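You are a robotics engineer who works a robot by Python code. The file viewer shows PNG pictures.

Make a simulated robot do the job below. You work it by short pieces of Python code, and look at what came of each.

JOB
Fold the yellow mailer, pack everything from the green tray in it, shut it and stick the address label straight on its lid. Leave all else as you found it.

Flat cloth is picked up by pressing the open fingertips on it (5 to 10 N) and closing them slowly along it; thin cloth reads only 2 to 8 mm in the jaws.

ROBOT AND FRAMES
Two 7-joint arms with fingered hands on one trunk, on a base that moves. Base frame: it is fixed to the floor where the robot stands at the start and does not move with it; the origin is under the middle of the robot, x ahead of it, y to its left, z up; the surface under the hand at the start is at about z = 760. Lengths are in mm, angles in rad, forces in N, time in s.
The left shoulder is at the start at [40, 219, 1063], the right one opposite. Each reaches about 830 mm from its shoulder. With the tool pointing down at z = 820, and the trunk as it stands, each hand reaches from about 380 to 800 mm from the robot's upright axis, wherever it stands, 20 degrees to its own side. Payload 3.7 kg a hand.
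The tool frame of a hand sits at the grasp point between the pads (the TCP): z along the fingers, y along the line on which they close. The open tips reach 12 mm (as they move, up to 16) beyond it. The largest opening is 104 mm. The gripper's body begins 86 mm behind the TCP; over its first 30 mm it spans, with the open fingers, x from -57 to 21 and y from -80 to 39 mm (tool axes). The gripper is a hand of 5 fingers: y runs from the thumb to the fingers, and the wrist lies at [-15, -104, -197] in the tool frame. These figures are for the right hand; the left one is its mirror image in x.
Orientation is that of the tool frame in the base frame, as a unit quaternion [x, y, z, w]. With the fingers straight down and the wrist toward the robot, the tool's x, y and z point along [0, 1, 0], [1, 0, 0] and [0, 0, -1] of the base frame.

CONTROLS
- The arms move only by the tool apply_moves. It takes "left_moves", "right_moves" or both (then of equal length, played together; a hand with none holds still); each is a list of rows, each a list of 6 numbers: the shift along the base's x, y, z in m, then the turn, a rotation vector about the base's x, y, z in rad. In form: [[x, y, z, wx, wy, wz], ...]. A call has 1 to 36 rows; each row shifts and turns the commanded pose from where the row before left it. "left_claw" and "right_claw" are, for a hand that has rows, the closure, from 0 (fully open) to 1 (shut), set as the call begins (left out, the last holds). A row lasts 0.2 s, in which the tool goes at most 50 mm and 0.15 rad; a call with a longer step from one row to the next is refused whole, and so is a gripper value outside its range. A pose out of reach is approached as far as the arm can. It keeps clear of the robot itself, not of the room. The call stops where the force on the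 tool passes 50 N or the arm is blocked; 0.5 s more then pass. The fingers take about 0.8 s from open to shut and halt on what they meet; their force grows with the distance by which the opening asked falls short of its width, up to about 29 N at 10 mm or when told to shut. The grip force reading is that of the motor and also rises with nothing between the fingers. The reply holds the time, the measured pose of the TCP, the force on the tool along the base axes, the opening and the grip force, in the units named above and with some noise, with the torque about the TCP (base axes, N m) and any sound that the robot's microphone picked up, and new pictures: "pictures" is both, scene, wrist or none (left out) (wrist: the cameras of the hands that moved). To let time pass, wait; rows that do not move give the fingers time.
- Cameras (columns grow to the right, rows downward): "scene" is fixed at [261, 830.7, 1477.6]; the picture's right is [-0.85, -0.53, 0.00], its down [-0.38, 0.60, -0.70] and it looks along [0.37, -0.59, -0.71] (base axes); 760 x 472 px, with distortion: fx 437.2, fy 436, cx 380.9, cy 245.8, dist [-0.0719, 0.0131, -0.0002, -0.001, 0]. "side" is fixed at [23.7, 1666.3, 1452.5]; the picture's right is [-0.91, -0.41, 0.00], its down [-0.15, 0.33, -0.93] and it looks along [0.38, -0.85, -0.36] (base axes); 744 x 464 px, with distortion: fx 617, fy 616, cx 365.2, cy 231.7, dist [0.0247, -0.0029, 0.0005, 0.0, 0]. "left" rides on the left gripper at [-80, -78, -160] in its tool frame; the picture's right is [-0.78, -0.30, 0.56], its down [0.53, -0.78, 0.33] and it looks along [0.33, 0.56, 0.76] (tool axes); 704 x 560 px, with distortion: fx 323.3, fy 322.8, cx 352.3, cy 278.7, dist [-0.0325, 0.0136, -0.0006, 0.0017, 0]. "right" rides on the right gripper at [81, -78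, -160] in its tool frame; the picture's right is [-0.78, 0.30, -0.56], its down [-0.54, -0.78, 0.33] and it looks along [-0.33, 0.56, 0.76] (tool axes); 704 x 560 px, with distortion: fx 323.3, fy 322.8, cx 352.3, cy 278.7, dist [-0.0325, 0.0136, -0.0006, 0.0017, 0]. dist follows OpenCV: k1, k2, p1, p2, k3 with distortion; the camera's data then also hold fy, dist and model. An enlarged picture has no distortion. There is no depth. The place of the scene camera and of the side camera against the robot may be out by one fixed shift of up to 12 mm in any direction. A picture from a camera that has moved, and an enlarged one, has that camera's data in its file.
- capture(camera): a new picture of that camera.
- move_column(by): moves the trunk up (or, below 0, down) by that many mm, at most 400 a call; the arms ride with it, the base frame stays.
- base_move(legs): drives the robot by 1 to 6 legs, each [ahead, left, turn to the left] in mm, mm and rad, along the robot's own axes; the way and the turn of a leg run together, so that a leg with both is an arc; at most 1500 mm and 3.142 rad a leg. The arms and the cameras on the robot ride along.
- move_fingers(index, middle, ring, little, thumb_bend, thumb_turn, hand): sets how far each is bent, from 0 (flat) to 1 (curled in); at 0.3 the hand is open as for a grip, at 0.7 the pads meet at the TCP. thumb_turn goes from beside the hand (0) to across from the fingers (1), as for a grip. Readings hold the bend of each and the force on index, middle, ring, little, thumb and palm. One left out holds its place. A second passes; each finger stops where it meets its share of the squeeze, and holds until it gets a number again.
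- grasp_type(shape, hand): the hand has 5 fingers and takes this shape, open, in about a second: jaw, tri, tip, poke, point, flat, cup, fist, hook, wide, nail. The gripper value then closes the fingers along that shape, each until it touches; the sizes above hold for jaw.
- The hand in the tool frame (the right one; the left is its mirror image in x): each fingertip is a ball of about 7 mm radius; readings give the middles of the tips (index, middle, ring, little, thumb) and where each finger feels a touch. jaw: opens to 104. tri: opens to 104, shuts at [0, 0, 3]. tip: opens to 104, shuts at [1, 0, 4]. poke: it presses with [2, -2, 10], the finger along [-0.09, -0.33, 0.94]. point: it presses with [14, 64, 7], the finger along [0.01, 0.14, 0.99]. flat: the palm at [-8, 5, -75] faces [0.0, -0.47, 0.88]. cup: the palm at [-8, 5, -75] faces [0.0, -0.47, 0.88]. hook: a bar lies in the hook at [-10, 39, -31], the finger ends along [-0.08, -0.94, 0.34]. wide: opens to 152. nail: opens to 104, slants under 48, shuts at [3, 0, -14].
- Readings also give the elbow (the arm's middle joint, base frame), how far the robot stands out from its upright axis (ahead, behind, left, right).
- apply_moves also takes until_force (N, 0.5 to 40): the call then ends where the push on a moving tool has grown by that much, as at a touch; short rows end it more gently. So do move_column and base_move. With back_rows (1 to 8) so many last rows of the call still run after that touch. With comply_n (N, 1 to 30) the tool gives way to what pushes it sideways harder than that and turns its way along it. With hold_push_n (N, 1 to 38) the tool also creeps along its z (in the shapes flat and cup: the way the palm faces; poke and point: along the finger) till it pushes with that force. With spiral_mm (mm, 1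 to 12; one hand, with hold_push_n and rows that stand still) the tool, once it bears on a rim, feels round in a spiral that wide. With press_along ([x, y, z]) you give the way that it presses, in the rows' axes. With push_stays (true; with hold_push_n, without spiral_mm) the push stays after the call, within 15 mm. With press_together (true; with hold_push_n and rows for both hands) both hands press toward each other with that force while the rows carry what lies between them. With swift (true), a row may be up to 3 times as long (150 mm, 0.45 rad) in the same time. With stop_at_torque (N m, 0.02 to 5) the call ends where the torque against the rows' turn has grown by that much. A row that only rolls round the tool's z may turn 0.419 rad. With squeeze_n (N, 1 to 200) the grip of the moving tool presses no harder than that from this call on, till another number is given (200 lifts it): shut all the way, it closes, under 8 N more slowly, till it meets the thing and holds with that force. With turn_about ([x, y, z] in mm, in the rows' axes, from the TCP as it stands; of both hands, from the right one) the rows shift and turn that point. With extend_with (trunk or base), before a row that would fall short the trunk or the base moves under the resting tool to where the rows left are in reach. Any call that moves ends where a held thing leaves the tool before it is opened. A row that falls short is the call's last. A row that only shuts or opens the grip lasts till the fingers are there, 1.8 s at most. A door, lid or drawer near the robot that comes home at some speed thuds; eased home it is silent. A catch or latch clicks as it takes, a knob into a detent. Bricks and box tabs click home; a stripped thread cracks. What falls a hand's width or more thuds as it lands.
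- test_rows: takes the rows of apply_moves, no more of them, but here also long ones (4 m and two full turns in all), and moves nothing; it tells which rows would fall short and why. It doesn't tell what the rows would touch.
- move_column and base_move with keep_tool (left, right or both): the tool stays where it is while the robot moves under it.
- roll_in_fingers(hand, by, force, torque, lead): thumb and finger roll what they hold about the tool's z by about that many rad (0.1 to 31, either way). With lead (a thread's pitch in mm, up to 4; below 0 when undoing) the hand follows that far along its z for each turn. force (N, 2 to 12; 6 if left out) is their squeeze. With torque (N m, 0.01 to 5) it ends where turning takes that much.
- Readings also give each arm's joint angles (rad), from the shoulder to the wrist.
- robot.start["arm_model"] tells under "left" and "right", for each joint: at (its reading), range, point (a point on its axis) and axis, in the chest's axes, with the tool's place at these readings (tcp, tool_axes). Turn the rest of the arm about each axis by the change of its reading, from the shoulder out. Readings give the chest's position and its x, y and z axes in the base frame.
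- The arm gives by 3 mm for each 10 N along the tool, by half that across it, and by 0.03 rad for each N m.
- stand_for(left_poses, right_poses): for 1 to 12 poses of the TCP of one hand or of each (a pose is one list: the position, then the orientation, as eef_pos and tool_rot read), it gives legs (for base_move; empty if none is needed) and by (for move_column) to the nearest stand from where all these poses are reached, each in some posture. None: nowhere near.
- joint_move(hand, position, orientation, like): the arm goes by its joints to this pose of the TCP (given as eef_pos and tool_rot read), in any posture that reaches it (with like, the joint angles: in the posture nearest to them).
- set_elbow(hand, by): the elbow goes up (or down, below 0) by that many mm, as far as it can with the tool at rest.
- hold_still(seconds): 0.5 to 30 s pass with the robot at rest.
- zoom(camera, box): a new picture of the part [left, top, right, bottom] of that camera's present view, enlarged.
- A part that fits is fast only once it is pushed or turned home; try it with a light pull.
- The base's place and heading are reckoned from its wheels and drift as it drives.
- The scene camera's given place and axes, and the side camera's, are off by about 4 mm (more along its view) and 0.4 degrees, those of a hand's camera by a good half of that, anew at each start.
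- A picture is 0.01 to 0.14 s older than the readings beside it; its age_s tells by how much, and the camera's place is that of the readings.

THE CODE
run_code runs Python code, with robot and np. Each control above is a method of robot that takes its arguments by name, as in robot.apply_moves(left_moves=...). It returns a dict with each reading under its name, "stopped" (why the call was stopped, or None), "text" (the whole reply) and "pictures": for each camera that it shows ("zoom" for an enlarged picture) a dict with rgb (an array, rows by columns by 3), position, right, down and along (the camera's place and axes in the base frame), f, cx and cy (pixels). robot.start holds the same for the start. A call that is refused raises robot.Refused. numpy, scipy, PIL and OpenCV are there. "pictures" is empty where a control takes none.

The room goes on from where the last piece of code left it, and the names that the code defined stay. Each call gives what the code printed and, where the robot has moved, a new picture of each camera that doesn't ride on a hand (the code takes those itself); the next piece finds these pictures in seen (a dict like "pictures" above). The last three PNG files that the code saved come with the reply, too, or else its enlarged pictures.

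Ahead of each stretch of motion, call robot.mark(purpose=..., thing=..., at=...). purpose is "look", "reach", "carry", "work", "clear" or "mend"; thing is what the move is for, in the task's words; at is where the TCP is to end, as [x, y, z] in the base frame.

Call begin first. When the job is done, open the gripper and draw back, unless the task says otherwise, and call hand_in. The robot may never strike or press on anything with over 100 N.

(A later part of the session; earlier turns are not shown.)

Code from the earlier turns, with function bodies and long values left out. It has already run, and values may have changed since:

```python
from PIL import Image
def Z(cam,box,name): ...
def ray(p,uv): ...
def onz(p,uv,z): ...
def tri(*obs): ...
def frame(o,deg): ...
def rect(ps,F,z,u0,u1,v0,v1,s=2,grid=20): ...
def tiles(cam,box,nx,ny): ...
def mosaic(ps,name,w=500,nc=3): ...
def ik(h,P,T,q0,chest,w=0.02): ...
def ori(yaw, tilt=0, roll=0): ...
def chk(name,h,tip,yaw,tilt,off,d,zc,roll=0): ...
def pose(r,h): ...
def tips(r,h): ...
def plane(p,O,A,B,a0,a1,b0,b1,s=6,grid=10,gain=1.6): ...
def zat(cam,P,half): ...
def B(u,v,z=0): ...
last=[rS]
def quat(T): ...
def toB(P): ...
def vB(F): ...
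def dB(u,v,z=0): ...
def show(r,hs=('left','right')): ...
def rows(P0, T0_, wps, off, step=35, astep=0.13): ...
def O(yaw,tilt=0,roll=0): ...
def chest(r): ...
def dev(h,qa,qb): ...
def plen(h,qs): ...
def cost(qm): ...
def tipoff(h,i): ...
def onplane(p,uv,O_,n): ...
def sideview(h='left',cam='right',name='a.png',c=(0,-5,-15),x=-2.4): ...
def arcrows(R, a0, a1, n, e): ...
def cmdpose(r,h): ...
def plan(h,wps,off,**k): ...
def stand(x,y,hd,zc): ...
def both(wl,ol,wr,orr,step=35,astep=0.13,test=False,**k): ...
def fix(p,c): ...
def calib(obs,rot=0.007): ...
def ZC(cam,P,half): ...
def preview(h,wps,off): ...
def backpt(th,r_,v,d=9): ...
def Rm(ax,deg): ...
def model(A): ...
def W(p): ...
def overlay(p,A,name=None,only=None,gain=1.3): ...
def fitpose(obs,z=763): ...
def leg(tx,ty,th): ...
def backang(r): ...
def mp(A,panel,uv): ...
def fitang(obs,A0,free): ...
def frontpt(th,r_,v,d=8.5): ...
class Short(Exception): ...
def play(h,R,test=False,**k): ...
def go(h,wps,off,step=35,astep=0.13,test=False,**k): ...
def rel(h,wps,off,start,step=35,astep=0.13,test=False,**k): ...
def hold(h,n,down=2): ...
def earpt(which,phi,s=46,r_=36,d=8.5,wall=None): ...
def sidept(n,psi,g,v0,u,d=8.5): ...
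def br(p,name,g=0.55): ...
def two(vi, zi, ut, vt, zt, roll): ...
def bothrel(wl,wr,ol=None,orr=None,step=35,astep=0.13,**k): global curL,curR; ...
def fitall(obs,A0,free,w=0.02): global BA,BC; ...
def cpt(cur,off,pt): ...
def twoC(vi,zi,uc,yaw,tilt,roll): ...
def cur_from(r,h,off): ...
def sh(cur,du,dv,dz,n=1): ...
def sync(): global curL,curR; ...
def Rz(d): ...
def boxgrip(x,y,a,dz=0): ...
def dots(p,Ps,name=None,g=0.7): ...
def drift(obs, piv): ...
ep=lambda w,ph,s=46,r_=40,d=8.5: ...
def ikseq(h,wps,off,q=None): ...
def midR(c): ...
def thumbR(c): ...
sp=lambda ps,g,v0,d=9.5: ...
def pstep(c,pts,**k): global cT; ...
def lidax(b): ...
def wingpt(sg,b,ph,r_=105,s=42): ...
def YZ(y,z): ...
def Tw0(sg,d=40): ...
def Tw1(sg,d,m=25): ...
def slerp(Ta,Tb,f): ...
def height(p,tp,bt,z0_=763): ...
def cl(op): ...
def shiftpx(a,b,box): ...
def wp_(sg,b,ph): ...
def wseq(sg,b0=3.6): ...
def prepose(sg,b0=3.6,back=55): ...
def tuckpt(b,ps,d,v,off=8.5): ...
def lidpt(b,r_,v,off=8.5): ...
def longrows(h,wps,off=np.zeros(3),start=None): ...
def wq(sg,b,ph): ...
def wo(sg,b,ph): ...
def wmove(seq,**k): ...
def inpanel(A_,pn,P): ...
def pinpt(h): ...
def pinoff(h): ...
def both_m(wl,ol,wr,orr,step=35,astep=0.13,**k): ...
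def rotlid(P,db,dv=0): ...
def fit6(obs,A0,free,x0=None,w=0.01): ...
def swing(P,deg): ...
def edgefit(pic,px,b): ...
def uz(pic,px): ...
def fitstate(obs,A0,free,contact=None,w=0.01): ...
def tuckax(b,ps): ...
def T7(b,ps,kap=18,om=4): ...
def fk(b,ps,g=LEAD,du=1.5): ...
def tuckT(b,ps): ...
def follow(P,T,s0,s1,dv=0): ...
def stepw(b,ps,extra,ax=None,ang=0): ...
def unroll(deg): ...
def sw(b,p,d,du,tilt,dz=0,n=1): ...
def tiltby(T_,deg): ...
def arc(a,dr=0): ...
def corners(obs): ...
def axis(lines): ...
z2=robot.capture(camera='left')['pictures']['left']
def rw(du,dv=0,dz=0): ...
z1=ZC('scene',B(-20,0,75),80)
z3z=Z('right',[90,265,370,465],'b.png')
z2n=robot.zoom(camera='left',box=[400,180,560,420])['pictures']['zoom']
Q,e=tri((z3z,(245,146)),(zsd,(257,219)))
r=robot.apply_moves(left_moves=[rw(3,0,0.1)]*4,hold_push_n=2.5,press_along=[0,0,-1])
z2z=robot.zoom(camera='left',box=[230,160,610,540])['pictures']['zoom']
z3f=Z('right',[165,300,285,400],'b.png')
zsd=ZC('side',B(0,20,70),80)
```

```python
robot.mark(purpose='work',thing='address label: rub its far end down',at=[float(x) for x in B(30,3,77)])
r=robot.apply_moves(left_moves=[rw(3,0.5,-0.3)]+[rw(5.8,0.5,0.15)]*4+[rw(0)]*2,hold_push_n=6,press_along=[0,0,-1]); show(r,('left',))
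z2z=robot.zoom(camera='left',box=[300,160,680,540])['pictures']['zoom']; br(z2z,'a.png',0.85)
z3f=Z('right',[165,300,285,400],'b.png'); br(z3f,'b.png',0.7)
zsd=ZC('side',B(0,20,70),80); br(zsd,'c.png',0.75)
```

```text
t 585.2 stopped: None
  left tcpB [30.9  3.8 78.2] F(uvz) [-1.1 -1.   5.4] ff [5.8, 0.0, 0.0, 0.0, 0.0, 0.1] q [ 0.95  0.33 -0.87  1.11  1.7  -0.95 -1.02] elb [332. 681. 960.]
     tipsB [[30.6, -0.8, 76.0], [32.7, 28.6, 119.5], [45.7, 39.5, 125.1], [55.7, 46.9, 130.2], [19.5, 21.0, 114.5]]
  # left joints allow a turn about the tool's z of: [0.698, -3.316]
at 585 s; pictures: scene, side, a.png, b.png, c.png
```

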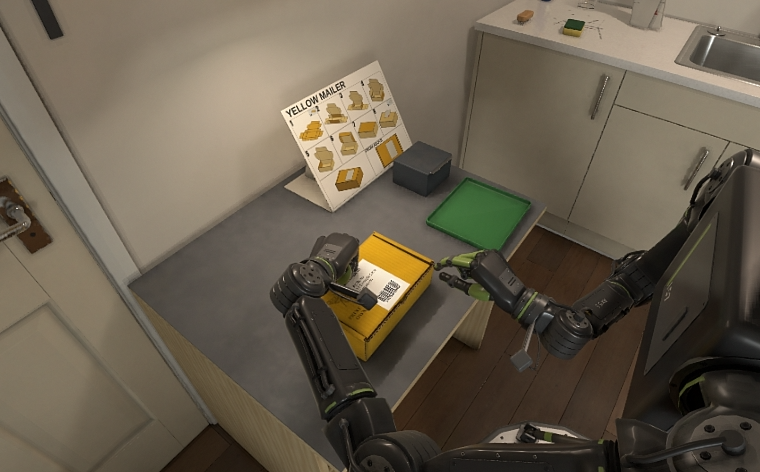

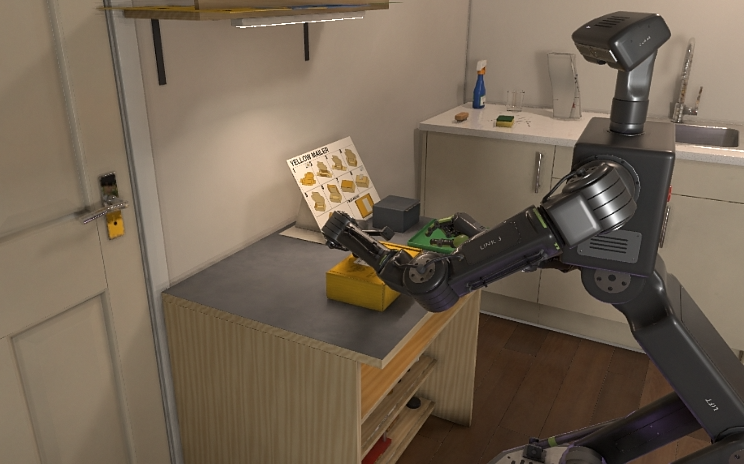

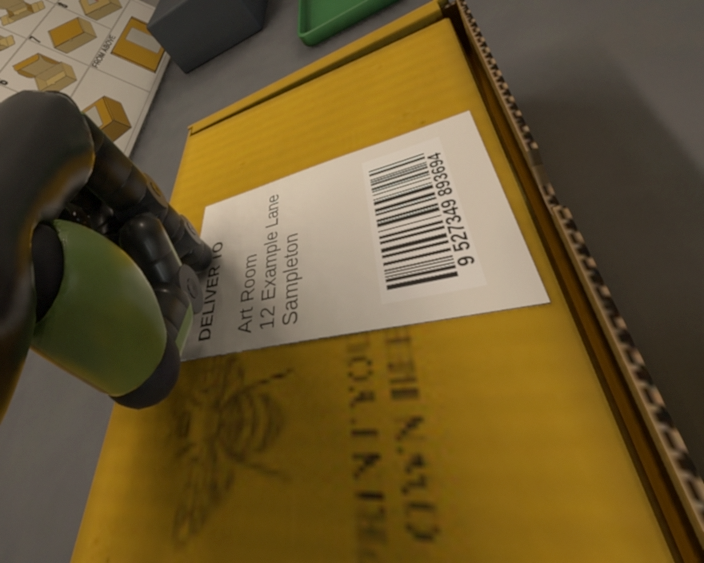

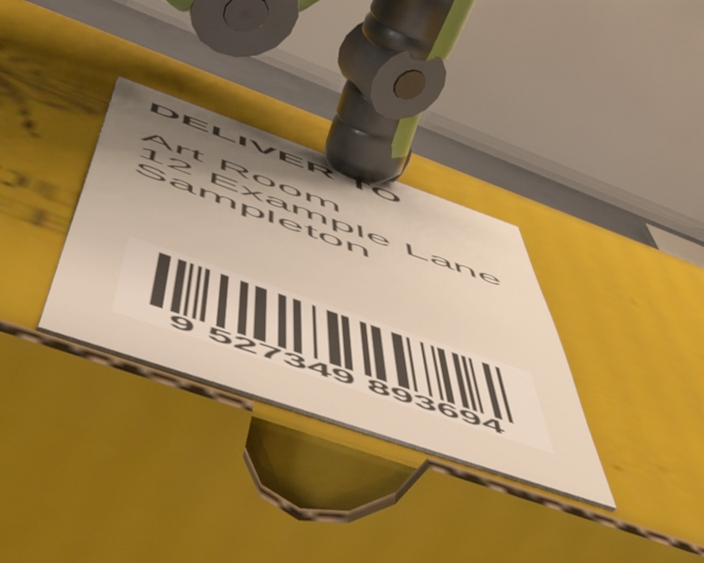

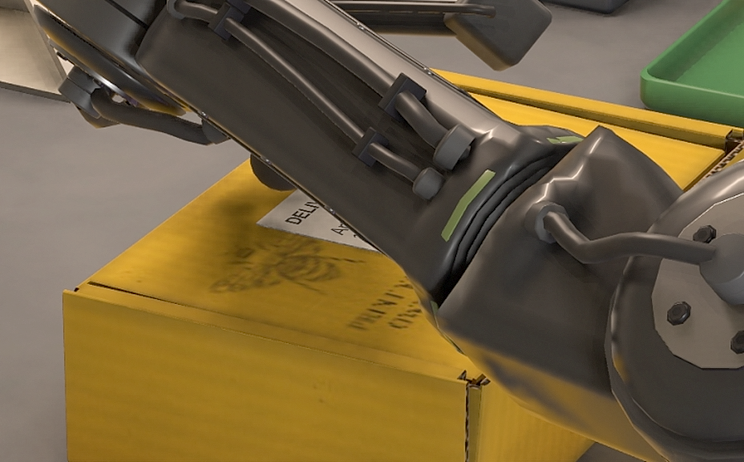

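```python
R=[rw(-1,-9,0)]*2+[rw(-5,-7,-0.1)]+[rw(-10.3,-0.2,-0.28)]*9+[rw(-4,4,-0.1)]+[rw(0,9,0)]*5+[rw(4,4,0.1)]+[rw(10.5,0.2,0.28)]*9
print(len(R),robot.test_rows(left_moves=R)['text'])
robot.mark(purpose='work',thing='address label: rub it down all round',at=[float(x) for x in B(26,30,78)])
r=robot.apply_moves(left_moves=R,hold_push_n=6,press_along=[0,0,-1]); show(r,('left',))
z2z=robot.zoom(camera='left',box=[300,140,680,520])['pictures']['zoom']; br(z2z,'a.png',0.85)
z3f=Z('right',[150,285,300,410],'b.png'); br(z3f,'b.png',0.7)
```

```text
28 every row is in reach
left fingertips at the last pose, as now bent (base frame): [[615.0, 395.0, 832.0], [618.0, 425.0, 876.0], [632.0, 434.0, 882.0], [643.0, 442.0, 886.0], [605.0, 417.0, 870.0]]
t 591.3 stopped: None
  left tcpB [26.3 32.2 77.4] F(uvz) [-2.   1.   5.7] ff [5.6, 0.1, 0.0, 0.1, 0.0, 0.0] q [ 0.92  0.39 -0.83  1.15  1.71 -1.   -1.04] elb [320. 702. 955.]
     tipsB [[26.0, 27.6, 75.2], [28.1, 57.0, 118.7], [41.2, 67.9, 124.3], [51.1, 75.3, 129.4], [14.9, 49.4, 113.7]]
  # left joints allow a turn about the tool's z of: [0.873, -3.491]
at 591 s; pictures: scene, side, a.png, b.png
```

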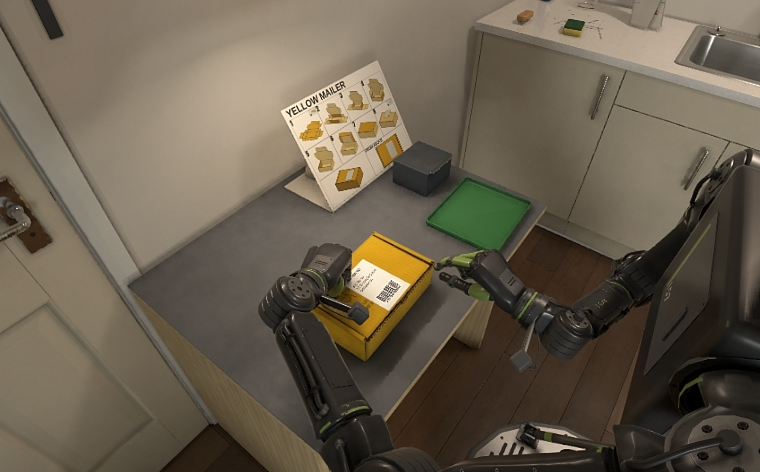

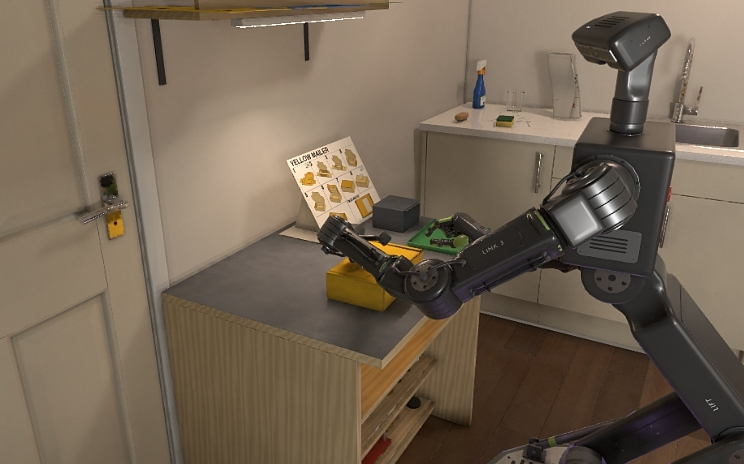

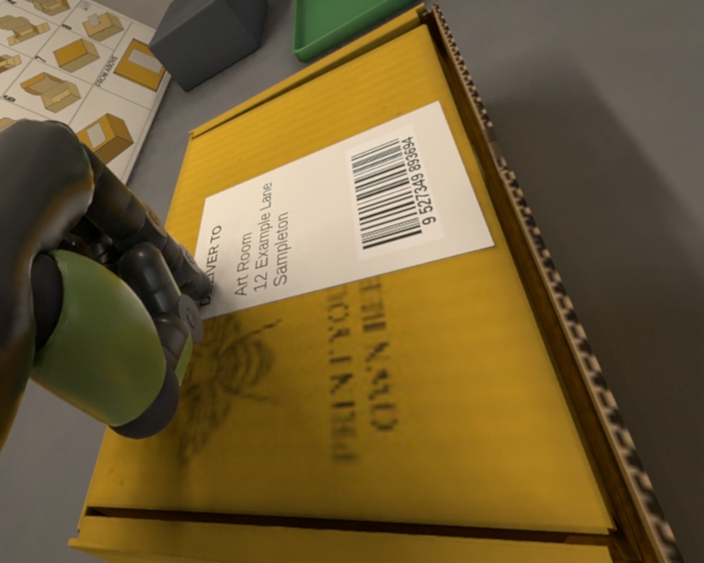

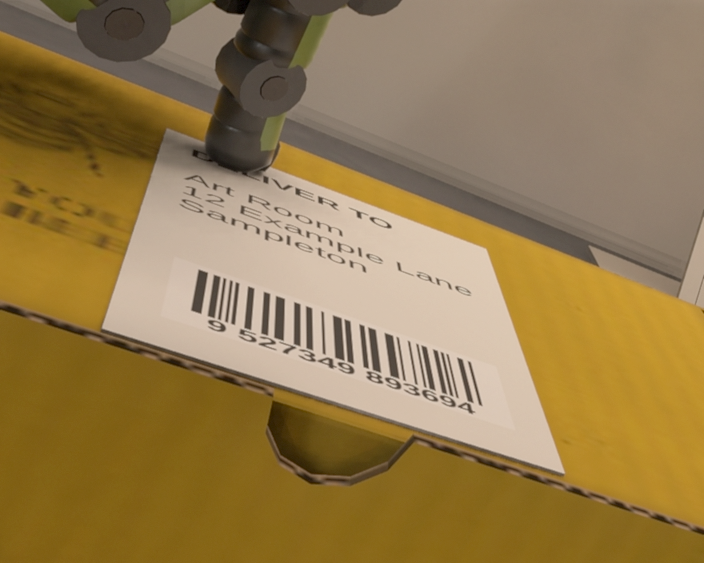

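```python
r=last[0]; Pl,Tl=pose(r,'left'); Pr,Tr=pose(r,'right')
wl=[(Pl+[0,0,14],Tl,1),(Pl+dB(-5,15,50),Tl,1),(B(-30,130,175),Tl,3),(B(-70,215,200),Tl,2)]
wr=[(B(-165,-75,165),tiltby(Tr,-5),3),(B(-180,-150,200),tiltby(Tr,-14),4)]
robot.mark(purpose='clear',thing='finished mailer',at=[float(x) for x in B(-70,215,200)])
r=both_m(wl,[0,0,0],wr,[0,0,0],step=50,right_claw=0.0,squeeze_n=200)
r=robot.grasp_type(shape='jaw',hand='left'); show(r)
z1=ZC('scene',B(-12,0,60),125); br(z1,'a.png',0.9)
zsd=ZC('side',B(-12,10,50),100); br(zsd,'b.png',0.8)
z2=robot.capture(camera='left')['pictures']['left']; br(z2,'c.png',0.85)
```

```text
rows 7 7
right hand would fall short: row 5, 6, 7 (row 5: joint 4 at its end (1 is at the shoulder); short by 8.0 mm and 0.017 rad; the last pose is in reach with the trunk moved by 100.0 mm; with extend_with the robot looks for a place from which the rows are in reach)
left fingertips at the last pose, as now bent (base frame): [[529.0, 584.0, 954.0], [533.0, 613.0, 998.0], [547.0, 623.0, 1004.0], [557.0, 630.0, 1009.0], [519.0, 606.0, 993.0]]
right fingertips at the last pose, as now bent (base frame): [[415.0, 231.0, 970.0], [353.0, 223.0, 997.0], [345.0, 208.0, 1000.0], [339.0, 197.0, 1001.0], [399.0, 229.0, 954.0]]
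Traceback (most recent call last):
  File "code263", line 5, in <module>
    r=both_m(wl,[0,0,0],wr,[0,0,0],step=50,right_claw=0.0,squeeze_n=200)
  File "code172", line 8, in both_m
    if 'every row is in reach' not in t: print(t); raise Short('not run')
                                                   ^^^^^^^^^^^^^^^^^^^^^^
Short: not run
at 591 s; pictures: scene, side
```

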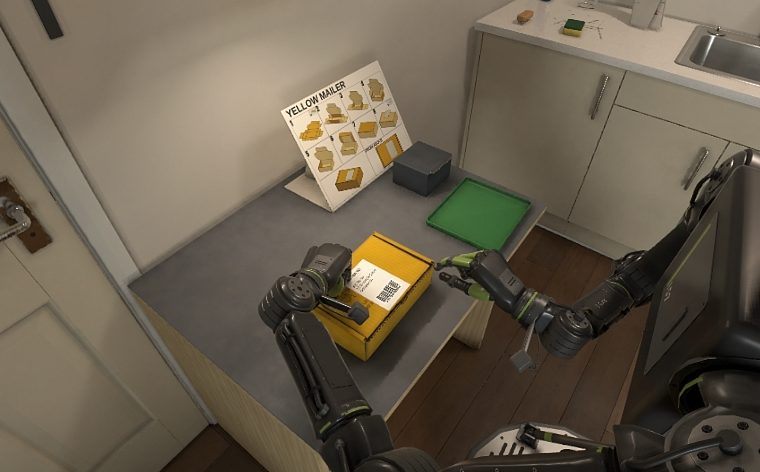

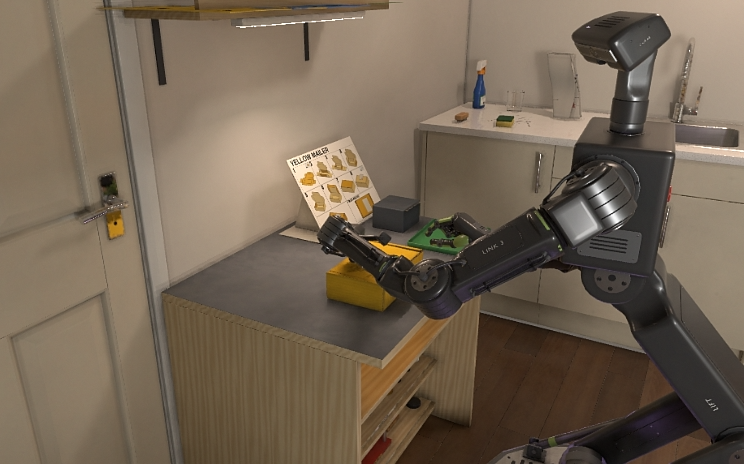

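```python
wr=[(B(-146,-90,155),tiltby(Tr,-4),3),(B(-140,-180,180),tiltby(Tr,-10),4)]
robot.mark(purpose='clear',thing='finished mailer',at=[float(x) for x in B(-70,215,200)])
r=both_m(wl,[0,0,0],wr,[0,0,0],step=50,right_claw=0.0,squeeze_n=200)
r=robot.grasp_type(shape='jaw',hand='left'); show(r)
z1=ZC('scene',B(-12,0,60),125); br(z1,'a.png',0.9)
zsd=ZC('side',B(-12,10,50),100); br(zsd,'b.png',0.8)
z2=robot.capture(camera='left')['pictures']['left']; br(z2,'c.png',0.85)
```

```text
rows 7 7
right hand would fall short: row 7 (row 7: joint 4 at its end (1 is at the shoulder); short by 24.0 mm and 0.035 rad; the last pose is in reach with the trunk moved by 50.0 mm; with extend_with the robot looks for a place from which the rows are in reach)
left fingertips at the last pose, as now bent (base frame): [[529.0, 584.0, 954.0], [533.0, 613.0, 998.0], [547.0, 623.0, 1004.0], [557.0, 630.0, 1009.0], [519.0, 606.0, 993.0]]
right fingertips at the last pose, as now bent (base frame): [[452.0, 199.0, 951.0], [389.0, 191.0, 973.0], [381.0, 176.0, 976.0], [375.0, 165.0, 977.0], [437.0, 197.0, 934.0]]
Traceback (most recent call last):
  File "code264", line 3, in <module>
    r=both_m(wl,[0,0,0],wr,[0,0,0],step=50,right_claw=0.0,squeeze_n=200)
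  File "code172", line 8, in both_m
    if 'every row is in reach' not in t: print(t); raise Short('not run')
                                                   ^^^^^^^^^^^^^^^^^^^^^^
Short: not run
at 591 s; pictures: scene, side
```

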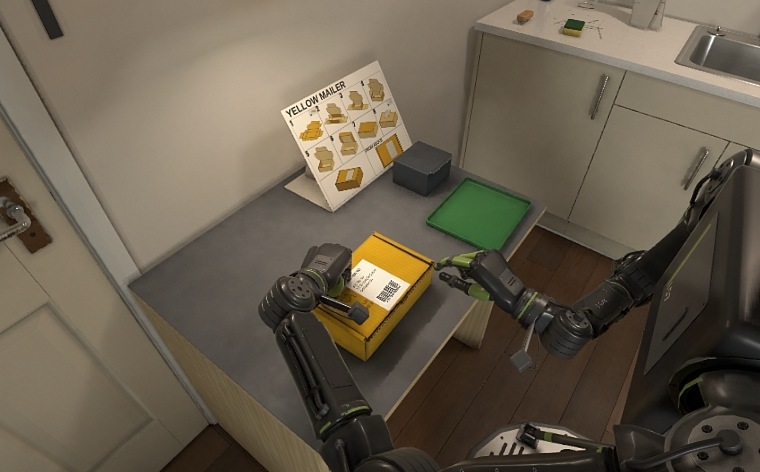

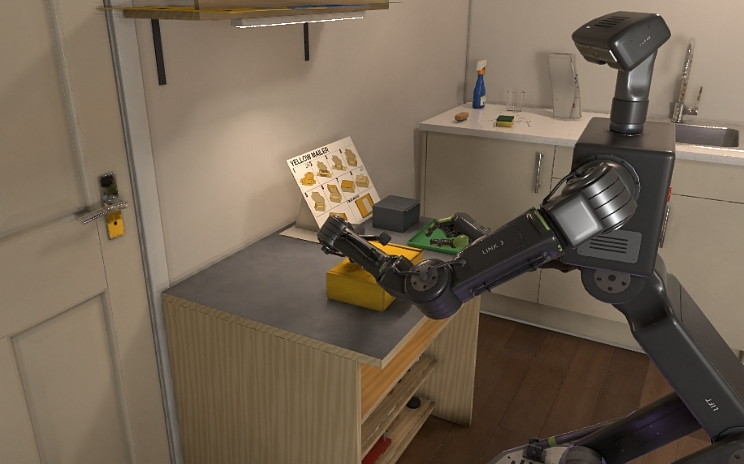

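```python
ok=None
for tgt,dt in (((-140,-150,165),0),((-130,-150,165),0),((-140,-140,150),0),((-120,-160,170),0)):
    wr=[(B(*tgt),tiltby(Tr,dt),7)]
    Rl=rows(Pl,Tl,wl,[0,0,0],step=50); Rr=rows(Pr,Tr,wr,[0,0,0],step=50)
    t=robot.test_rows(left_moves=Rl,right_moves=Rr)['text']; print(tgt,t.split('\n')[0][:90])
    if 'every row is in reach' in t: ok=wr; break
if ok:
    robot.mark(purpose='clear',thing='finished mailer',at=[float(x) for x in B(-70,215,200)])
    r=both_m(wl,[0,0,0],ok,[0,0,0],step=50,right_claw=0.0,squeeze_n=200)
    r=robot.grasp_type(shape='jaw',hand='left'); show(r)
    z1=ZC('scene',B(-12,0,60),125); br(z1,'a.png',0.9)
    zsd=ZC('side',B(-12,10,50),100); br(zsd,'b.png',0.8)
    z2=robot.capture(camera='left')['pictures']['left']; br(z2,'c.png',0.85)
```

```text
(-140, -150, 165) every row is in reach
rows 7 7
t 593.8 stopped: None
  left tcpB [-71.1 214.4 195.1] F(uvz) [-0.5  0.1 -0.4] ff [0.1, 0.0, 0.0, 0.1, 0.0, 0.0] q [ 0.82  0.94 -0.58  1.59  1.99 -1.23 -0.95] elb [ 230.  846. 1007.]
     tipsB [[-72.1, 212.4, 192.5], [-69.5, 238.9, 236.6], [-56.5, 249.9, 242.3], [-46.7, 257.3, 247.4], [-82.6, 231.3, 231.4]]
  right tcpB [-137.4 -151.6  166.4] F(uvz) [-0.8  0.3  0.8] ff [0.0, 0.1, 0.0, 0.1, 0.0, 0.1] q [ 0.09  0.68 -0.99  2.4  -1.19 -1.31  1.45] elb [104. -28. 871.]
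     tipsB [[-106.9, -158.4, 216.3], [-180.6, -160.0, 184.2], [-191.4, -175.7, 185.2], [-198.2, -186.3, 185.5], [-165.2, -144.3, 114.0]]
  # left joints allow a turn about the tool's z of: [2.269, -3.491]
  # right joints allow a turn about the tool's z of: [1.571, -0.873]
t 594.7 stopped: None
  left tcpB [-71.  214.3 194.8] F(uvz) [ 1.1  0.1 -0.2] ff [0.0, 0.0, 0.0, 0.0, 0.0, 0.0] q [ 0.82  0.94 -0.58  1.59  1.99 -1.23 -0.95] elb [ 231.  849. 1004.]
     tipsB [[-60.6, 162.7, 213.7], [-45.1, 171.4, 212.6], [-28.4, 176.3, 215.0], [-17.0, 191.9, 227.9], [-87.1, 263.2, 170.0]]
  right tcpB [-137.4 -151.6  166.4] F(uvz) [-0.8 -0.7 -0.7] ff [0.0, 0.1, 0.1, 0.1, 0.1, 0.0] q [ 0.09  0.68 -0.99  2.4  -1.19 -1.31  1.45] elb [104. -28. 871.]
     tipsB [[-106.9, -158.4, 216.3], [-180.6, -160.0, 184.2], [-191.4, -175.7, 185.2], [-198.2, -186.3, 185.5], [-165.2, -144.3, 114.0]]
at 596 s; pictures: scene, side, a.png, b.png, c.png
```

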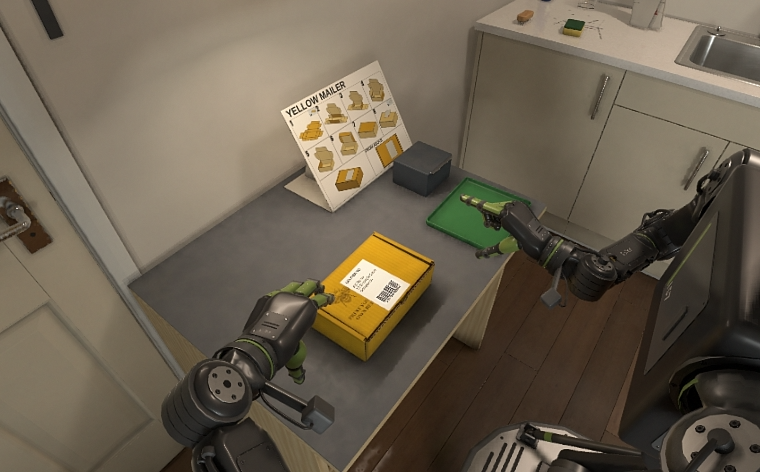

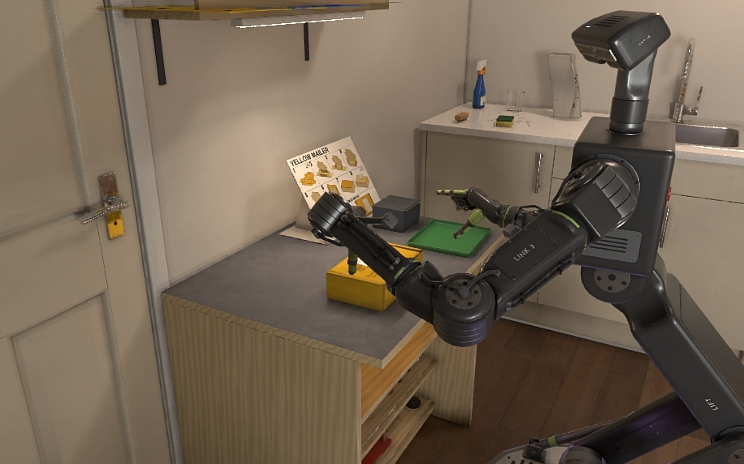

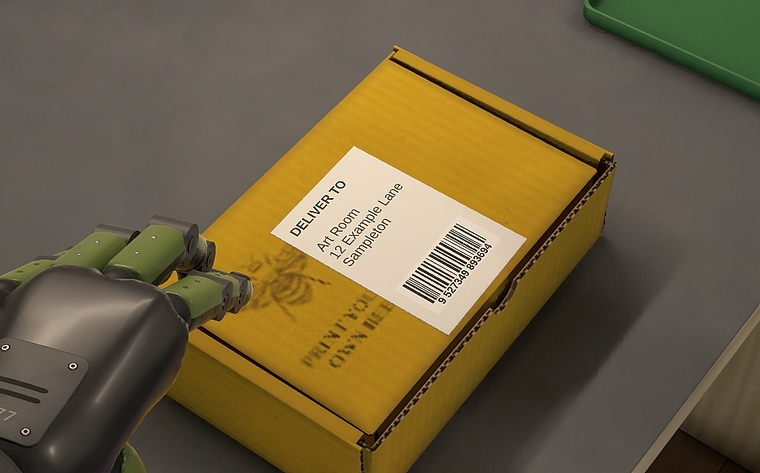

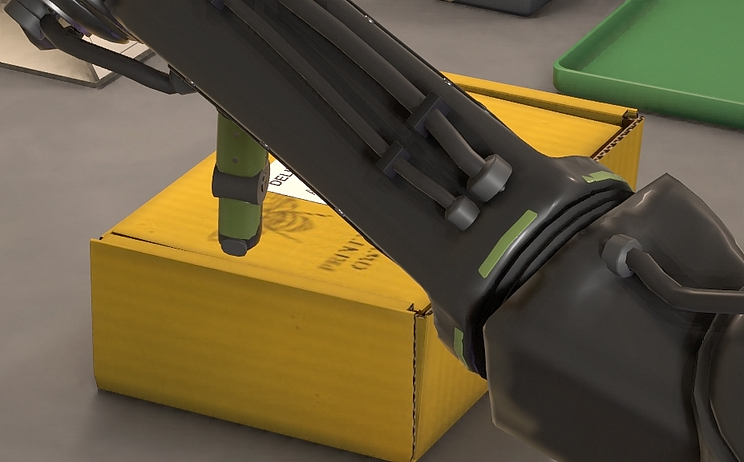

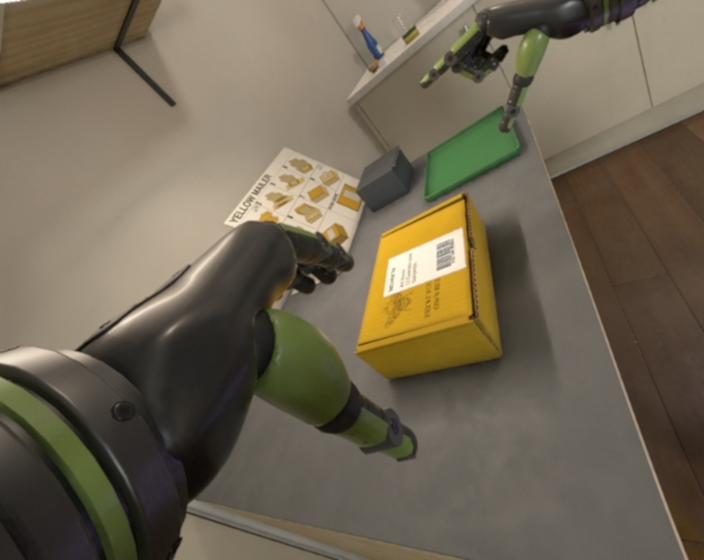

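```python
L={n:toB(onz(z1,q,760+z)) for n,q,z in (('fl',(271,231),69.5),('fr',(354,147),69.5),('nr',(526,239),66.5),('nl',(448,335),66.5),('BR',(390,58),70),('FR',(597,168),66),('FL',(373,436),66))}
for k,v in L.items(): print(k,v.round(1))
ang=lambda a,b: np.degrees(np.arctan2((L[a]-L[b])[1],(L[a]-L[b])[0]))
print('label long',ang('fl','nl').round(1),ang('fr','nr').round(1),'short',(ang('fl','fr')-90).round(1),(ang('nl','nr')-90).round(1),'lid',ang('BR','FR').round(1),(ang('FL','FR')-90).round(1))
robot.hold_still(seconds=4)
now=robot.capture(camera='scene')['pictures']['scene']; s0=robot.start['pictures']['scene']
Image.fromarray(np.hstack([np.asarray(s0['rgb'])[0:400,230:620],np.asarray(now['rgb'])[0:400,230:620]]).astype(np.uint8)).resize((1560,800),Image.LANCZOS).save('a.png')
zz=robot.zoom(camera='left',box=[345,180,525,390])['pictures']['zoom']; br(zz,'b.png',0.9)
z1b=ZC('scene',B(-12,0,60),125); print('change',np.abs(np.asarray(z1b['rgb'],float)-np.asarray(z1['rgb'],float))[100:450,250:620].mean())
```

```text
fl [34.8 36.9 69.5]
fr [ 35.9 -36.9  69.5]
nr [-76.6 -39.5  66.5]
nl [-78.8  35.5  66.5]
BR [  61.7 -105.4   70. ]
FR [ -80.6 -105.2   66. ]
FL [-83.3 104.3  66. ]
label long 0.7 1.4 short 0.9 1.7 lid -0.1 0.8
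change 0.8078120978120978
at 604 s; pictures: scene, side, a.png, b.png
```

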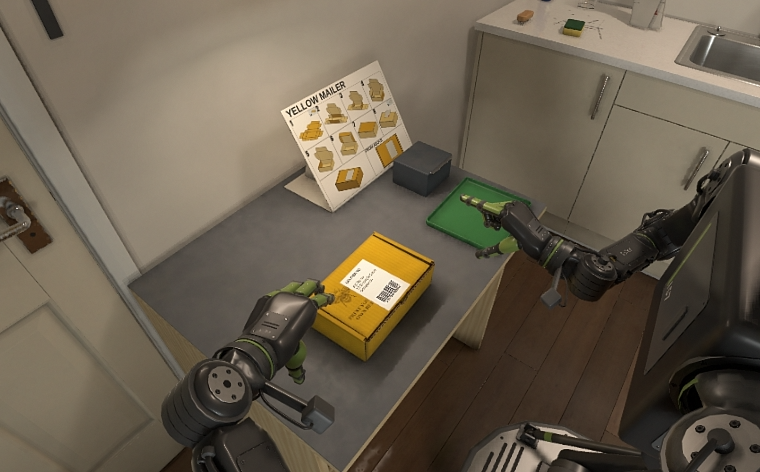

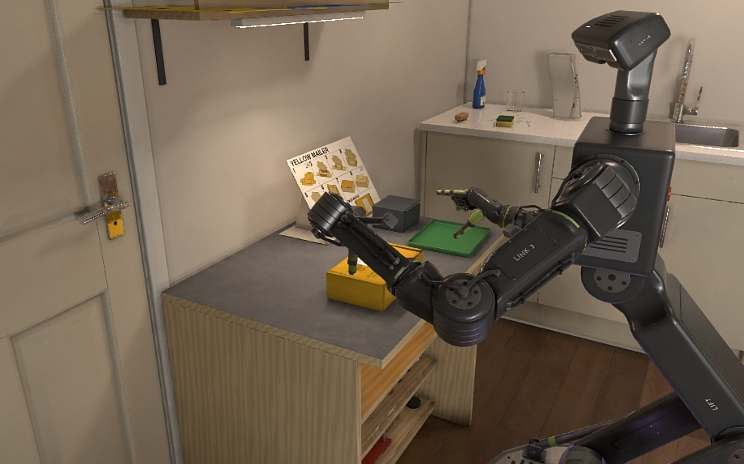

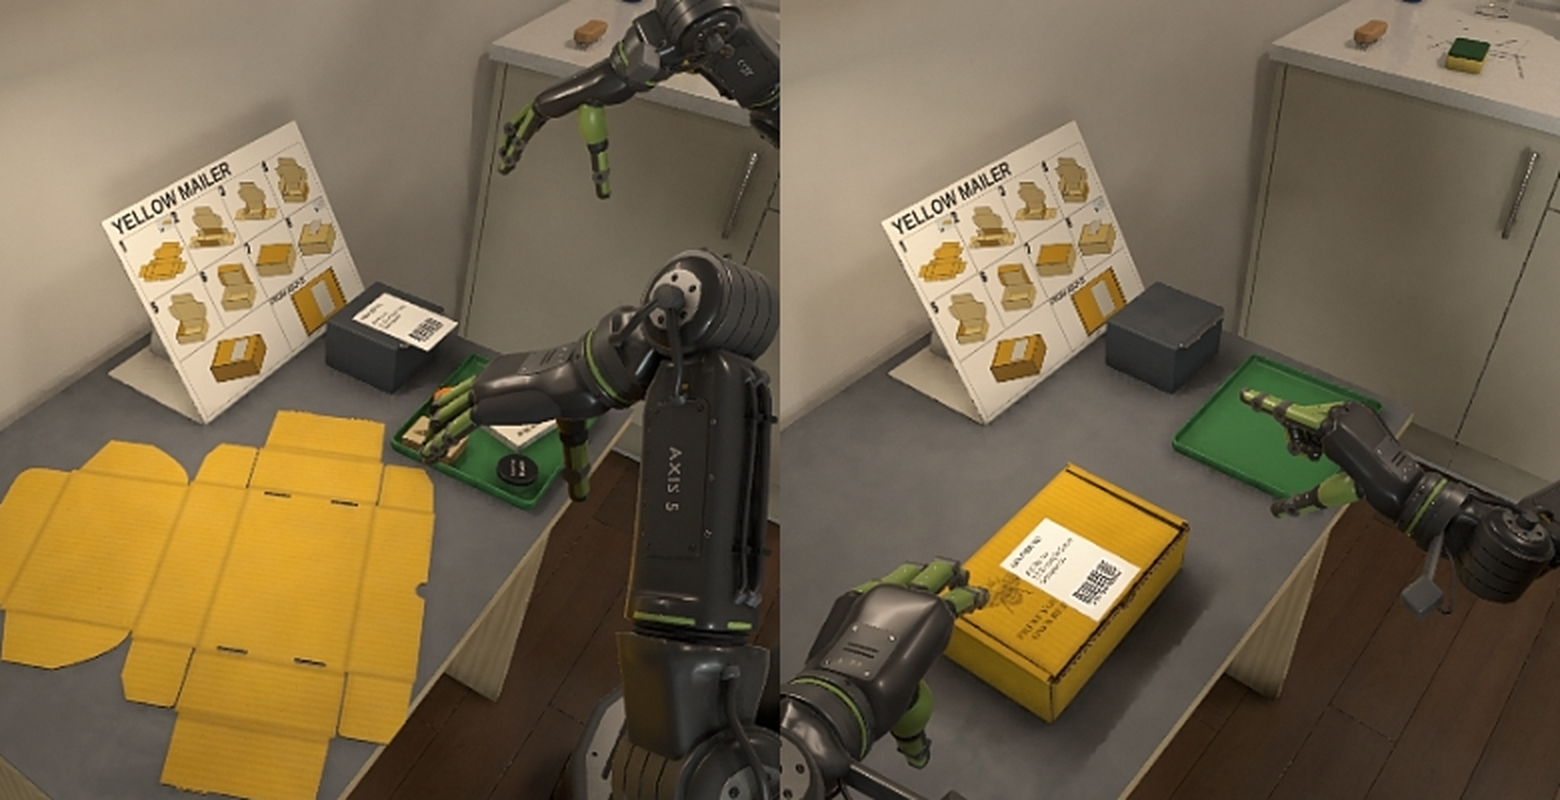

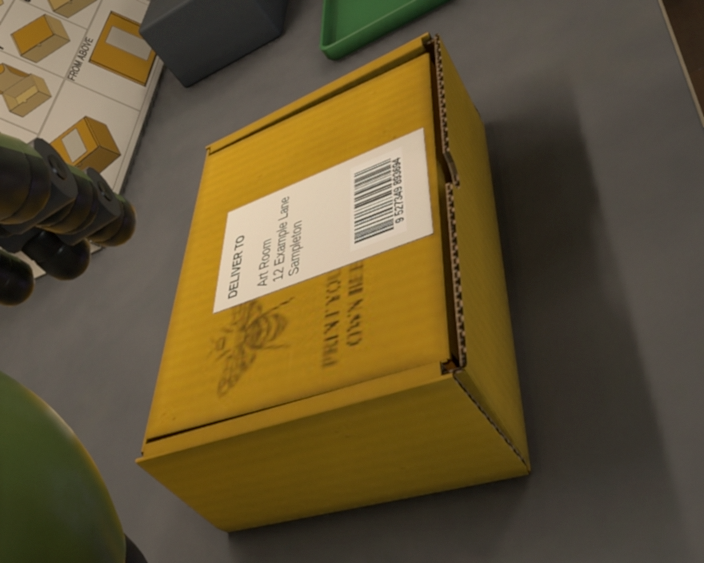

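Request:
hand_in()

```text
Handed in.
```

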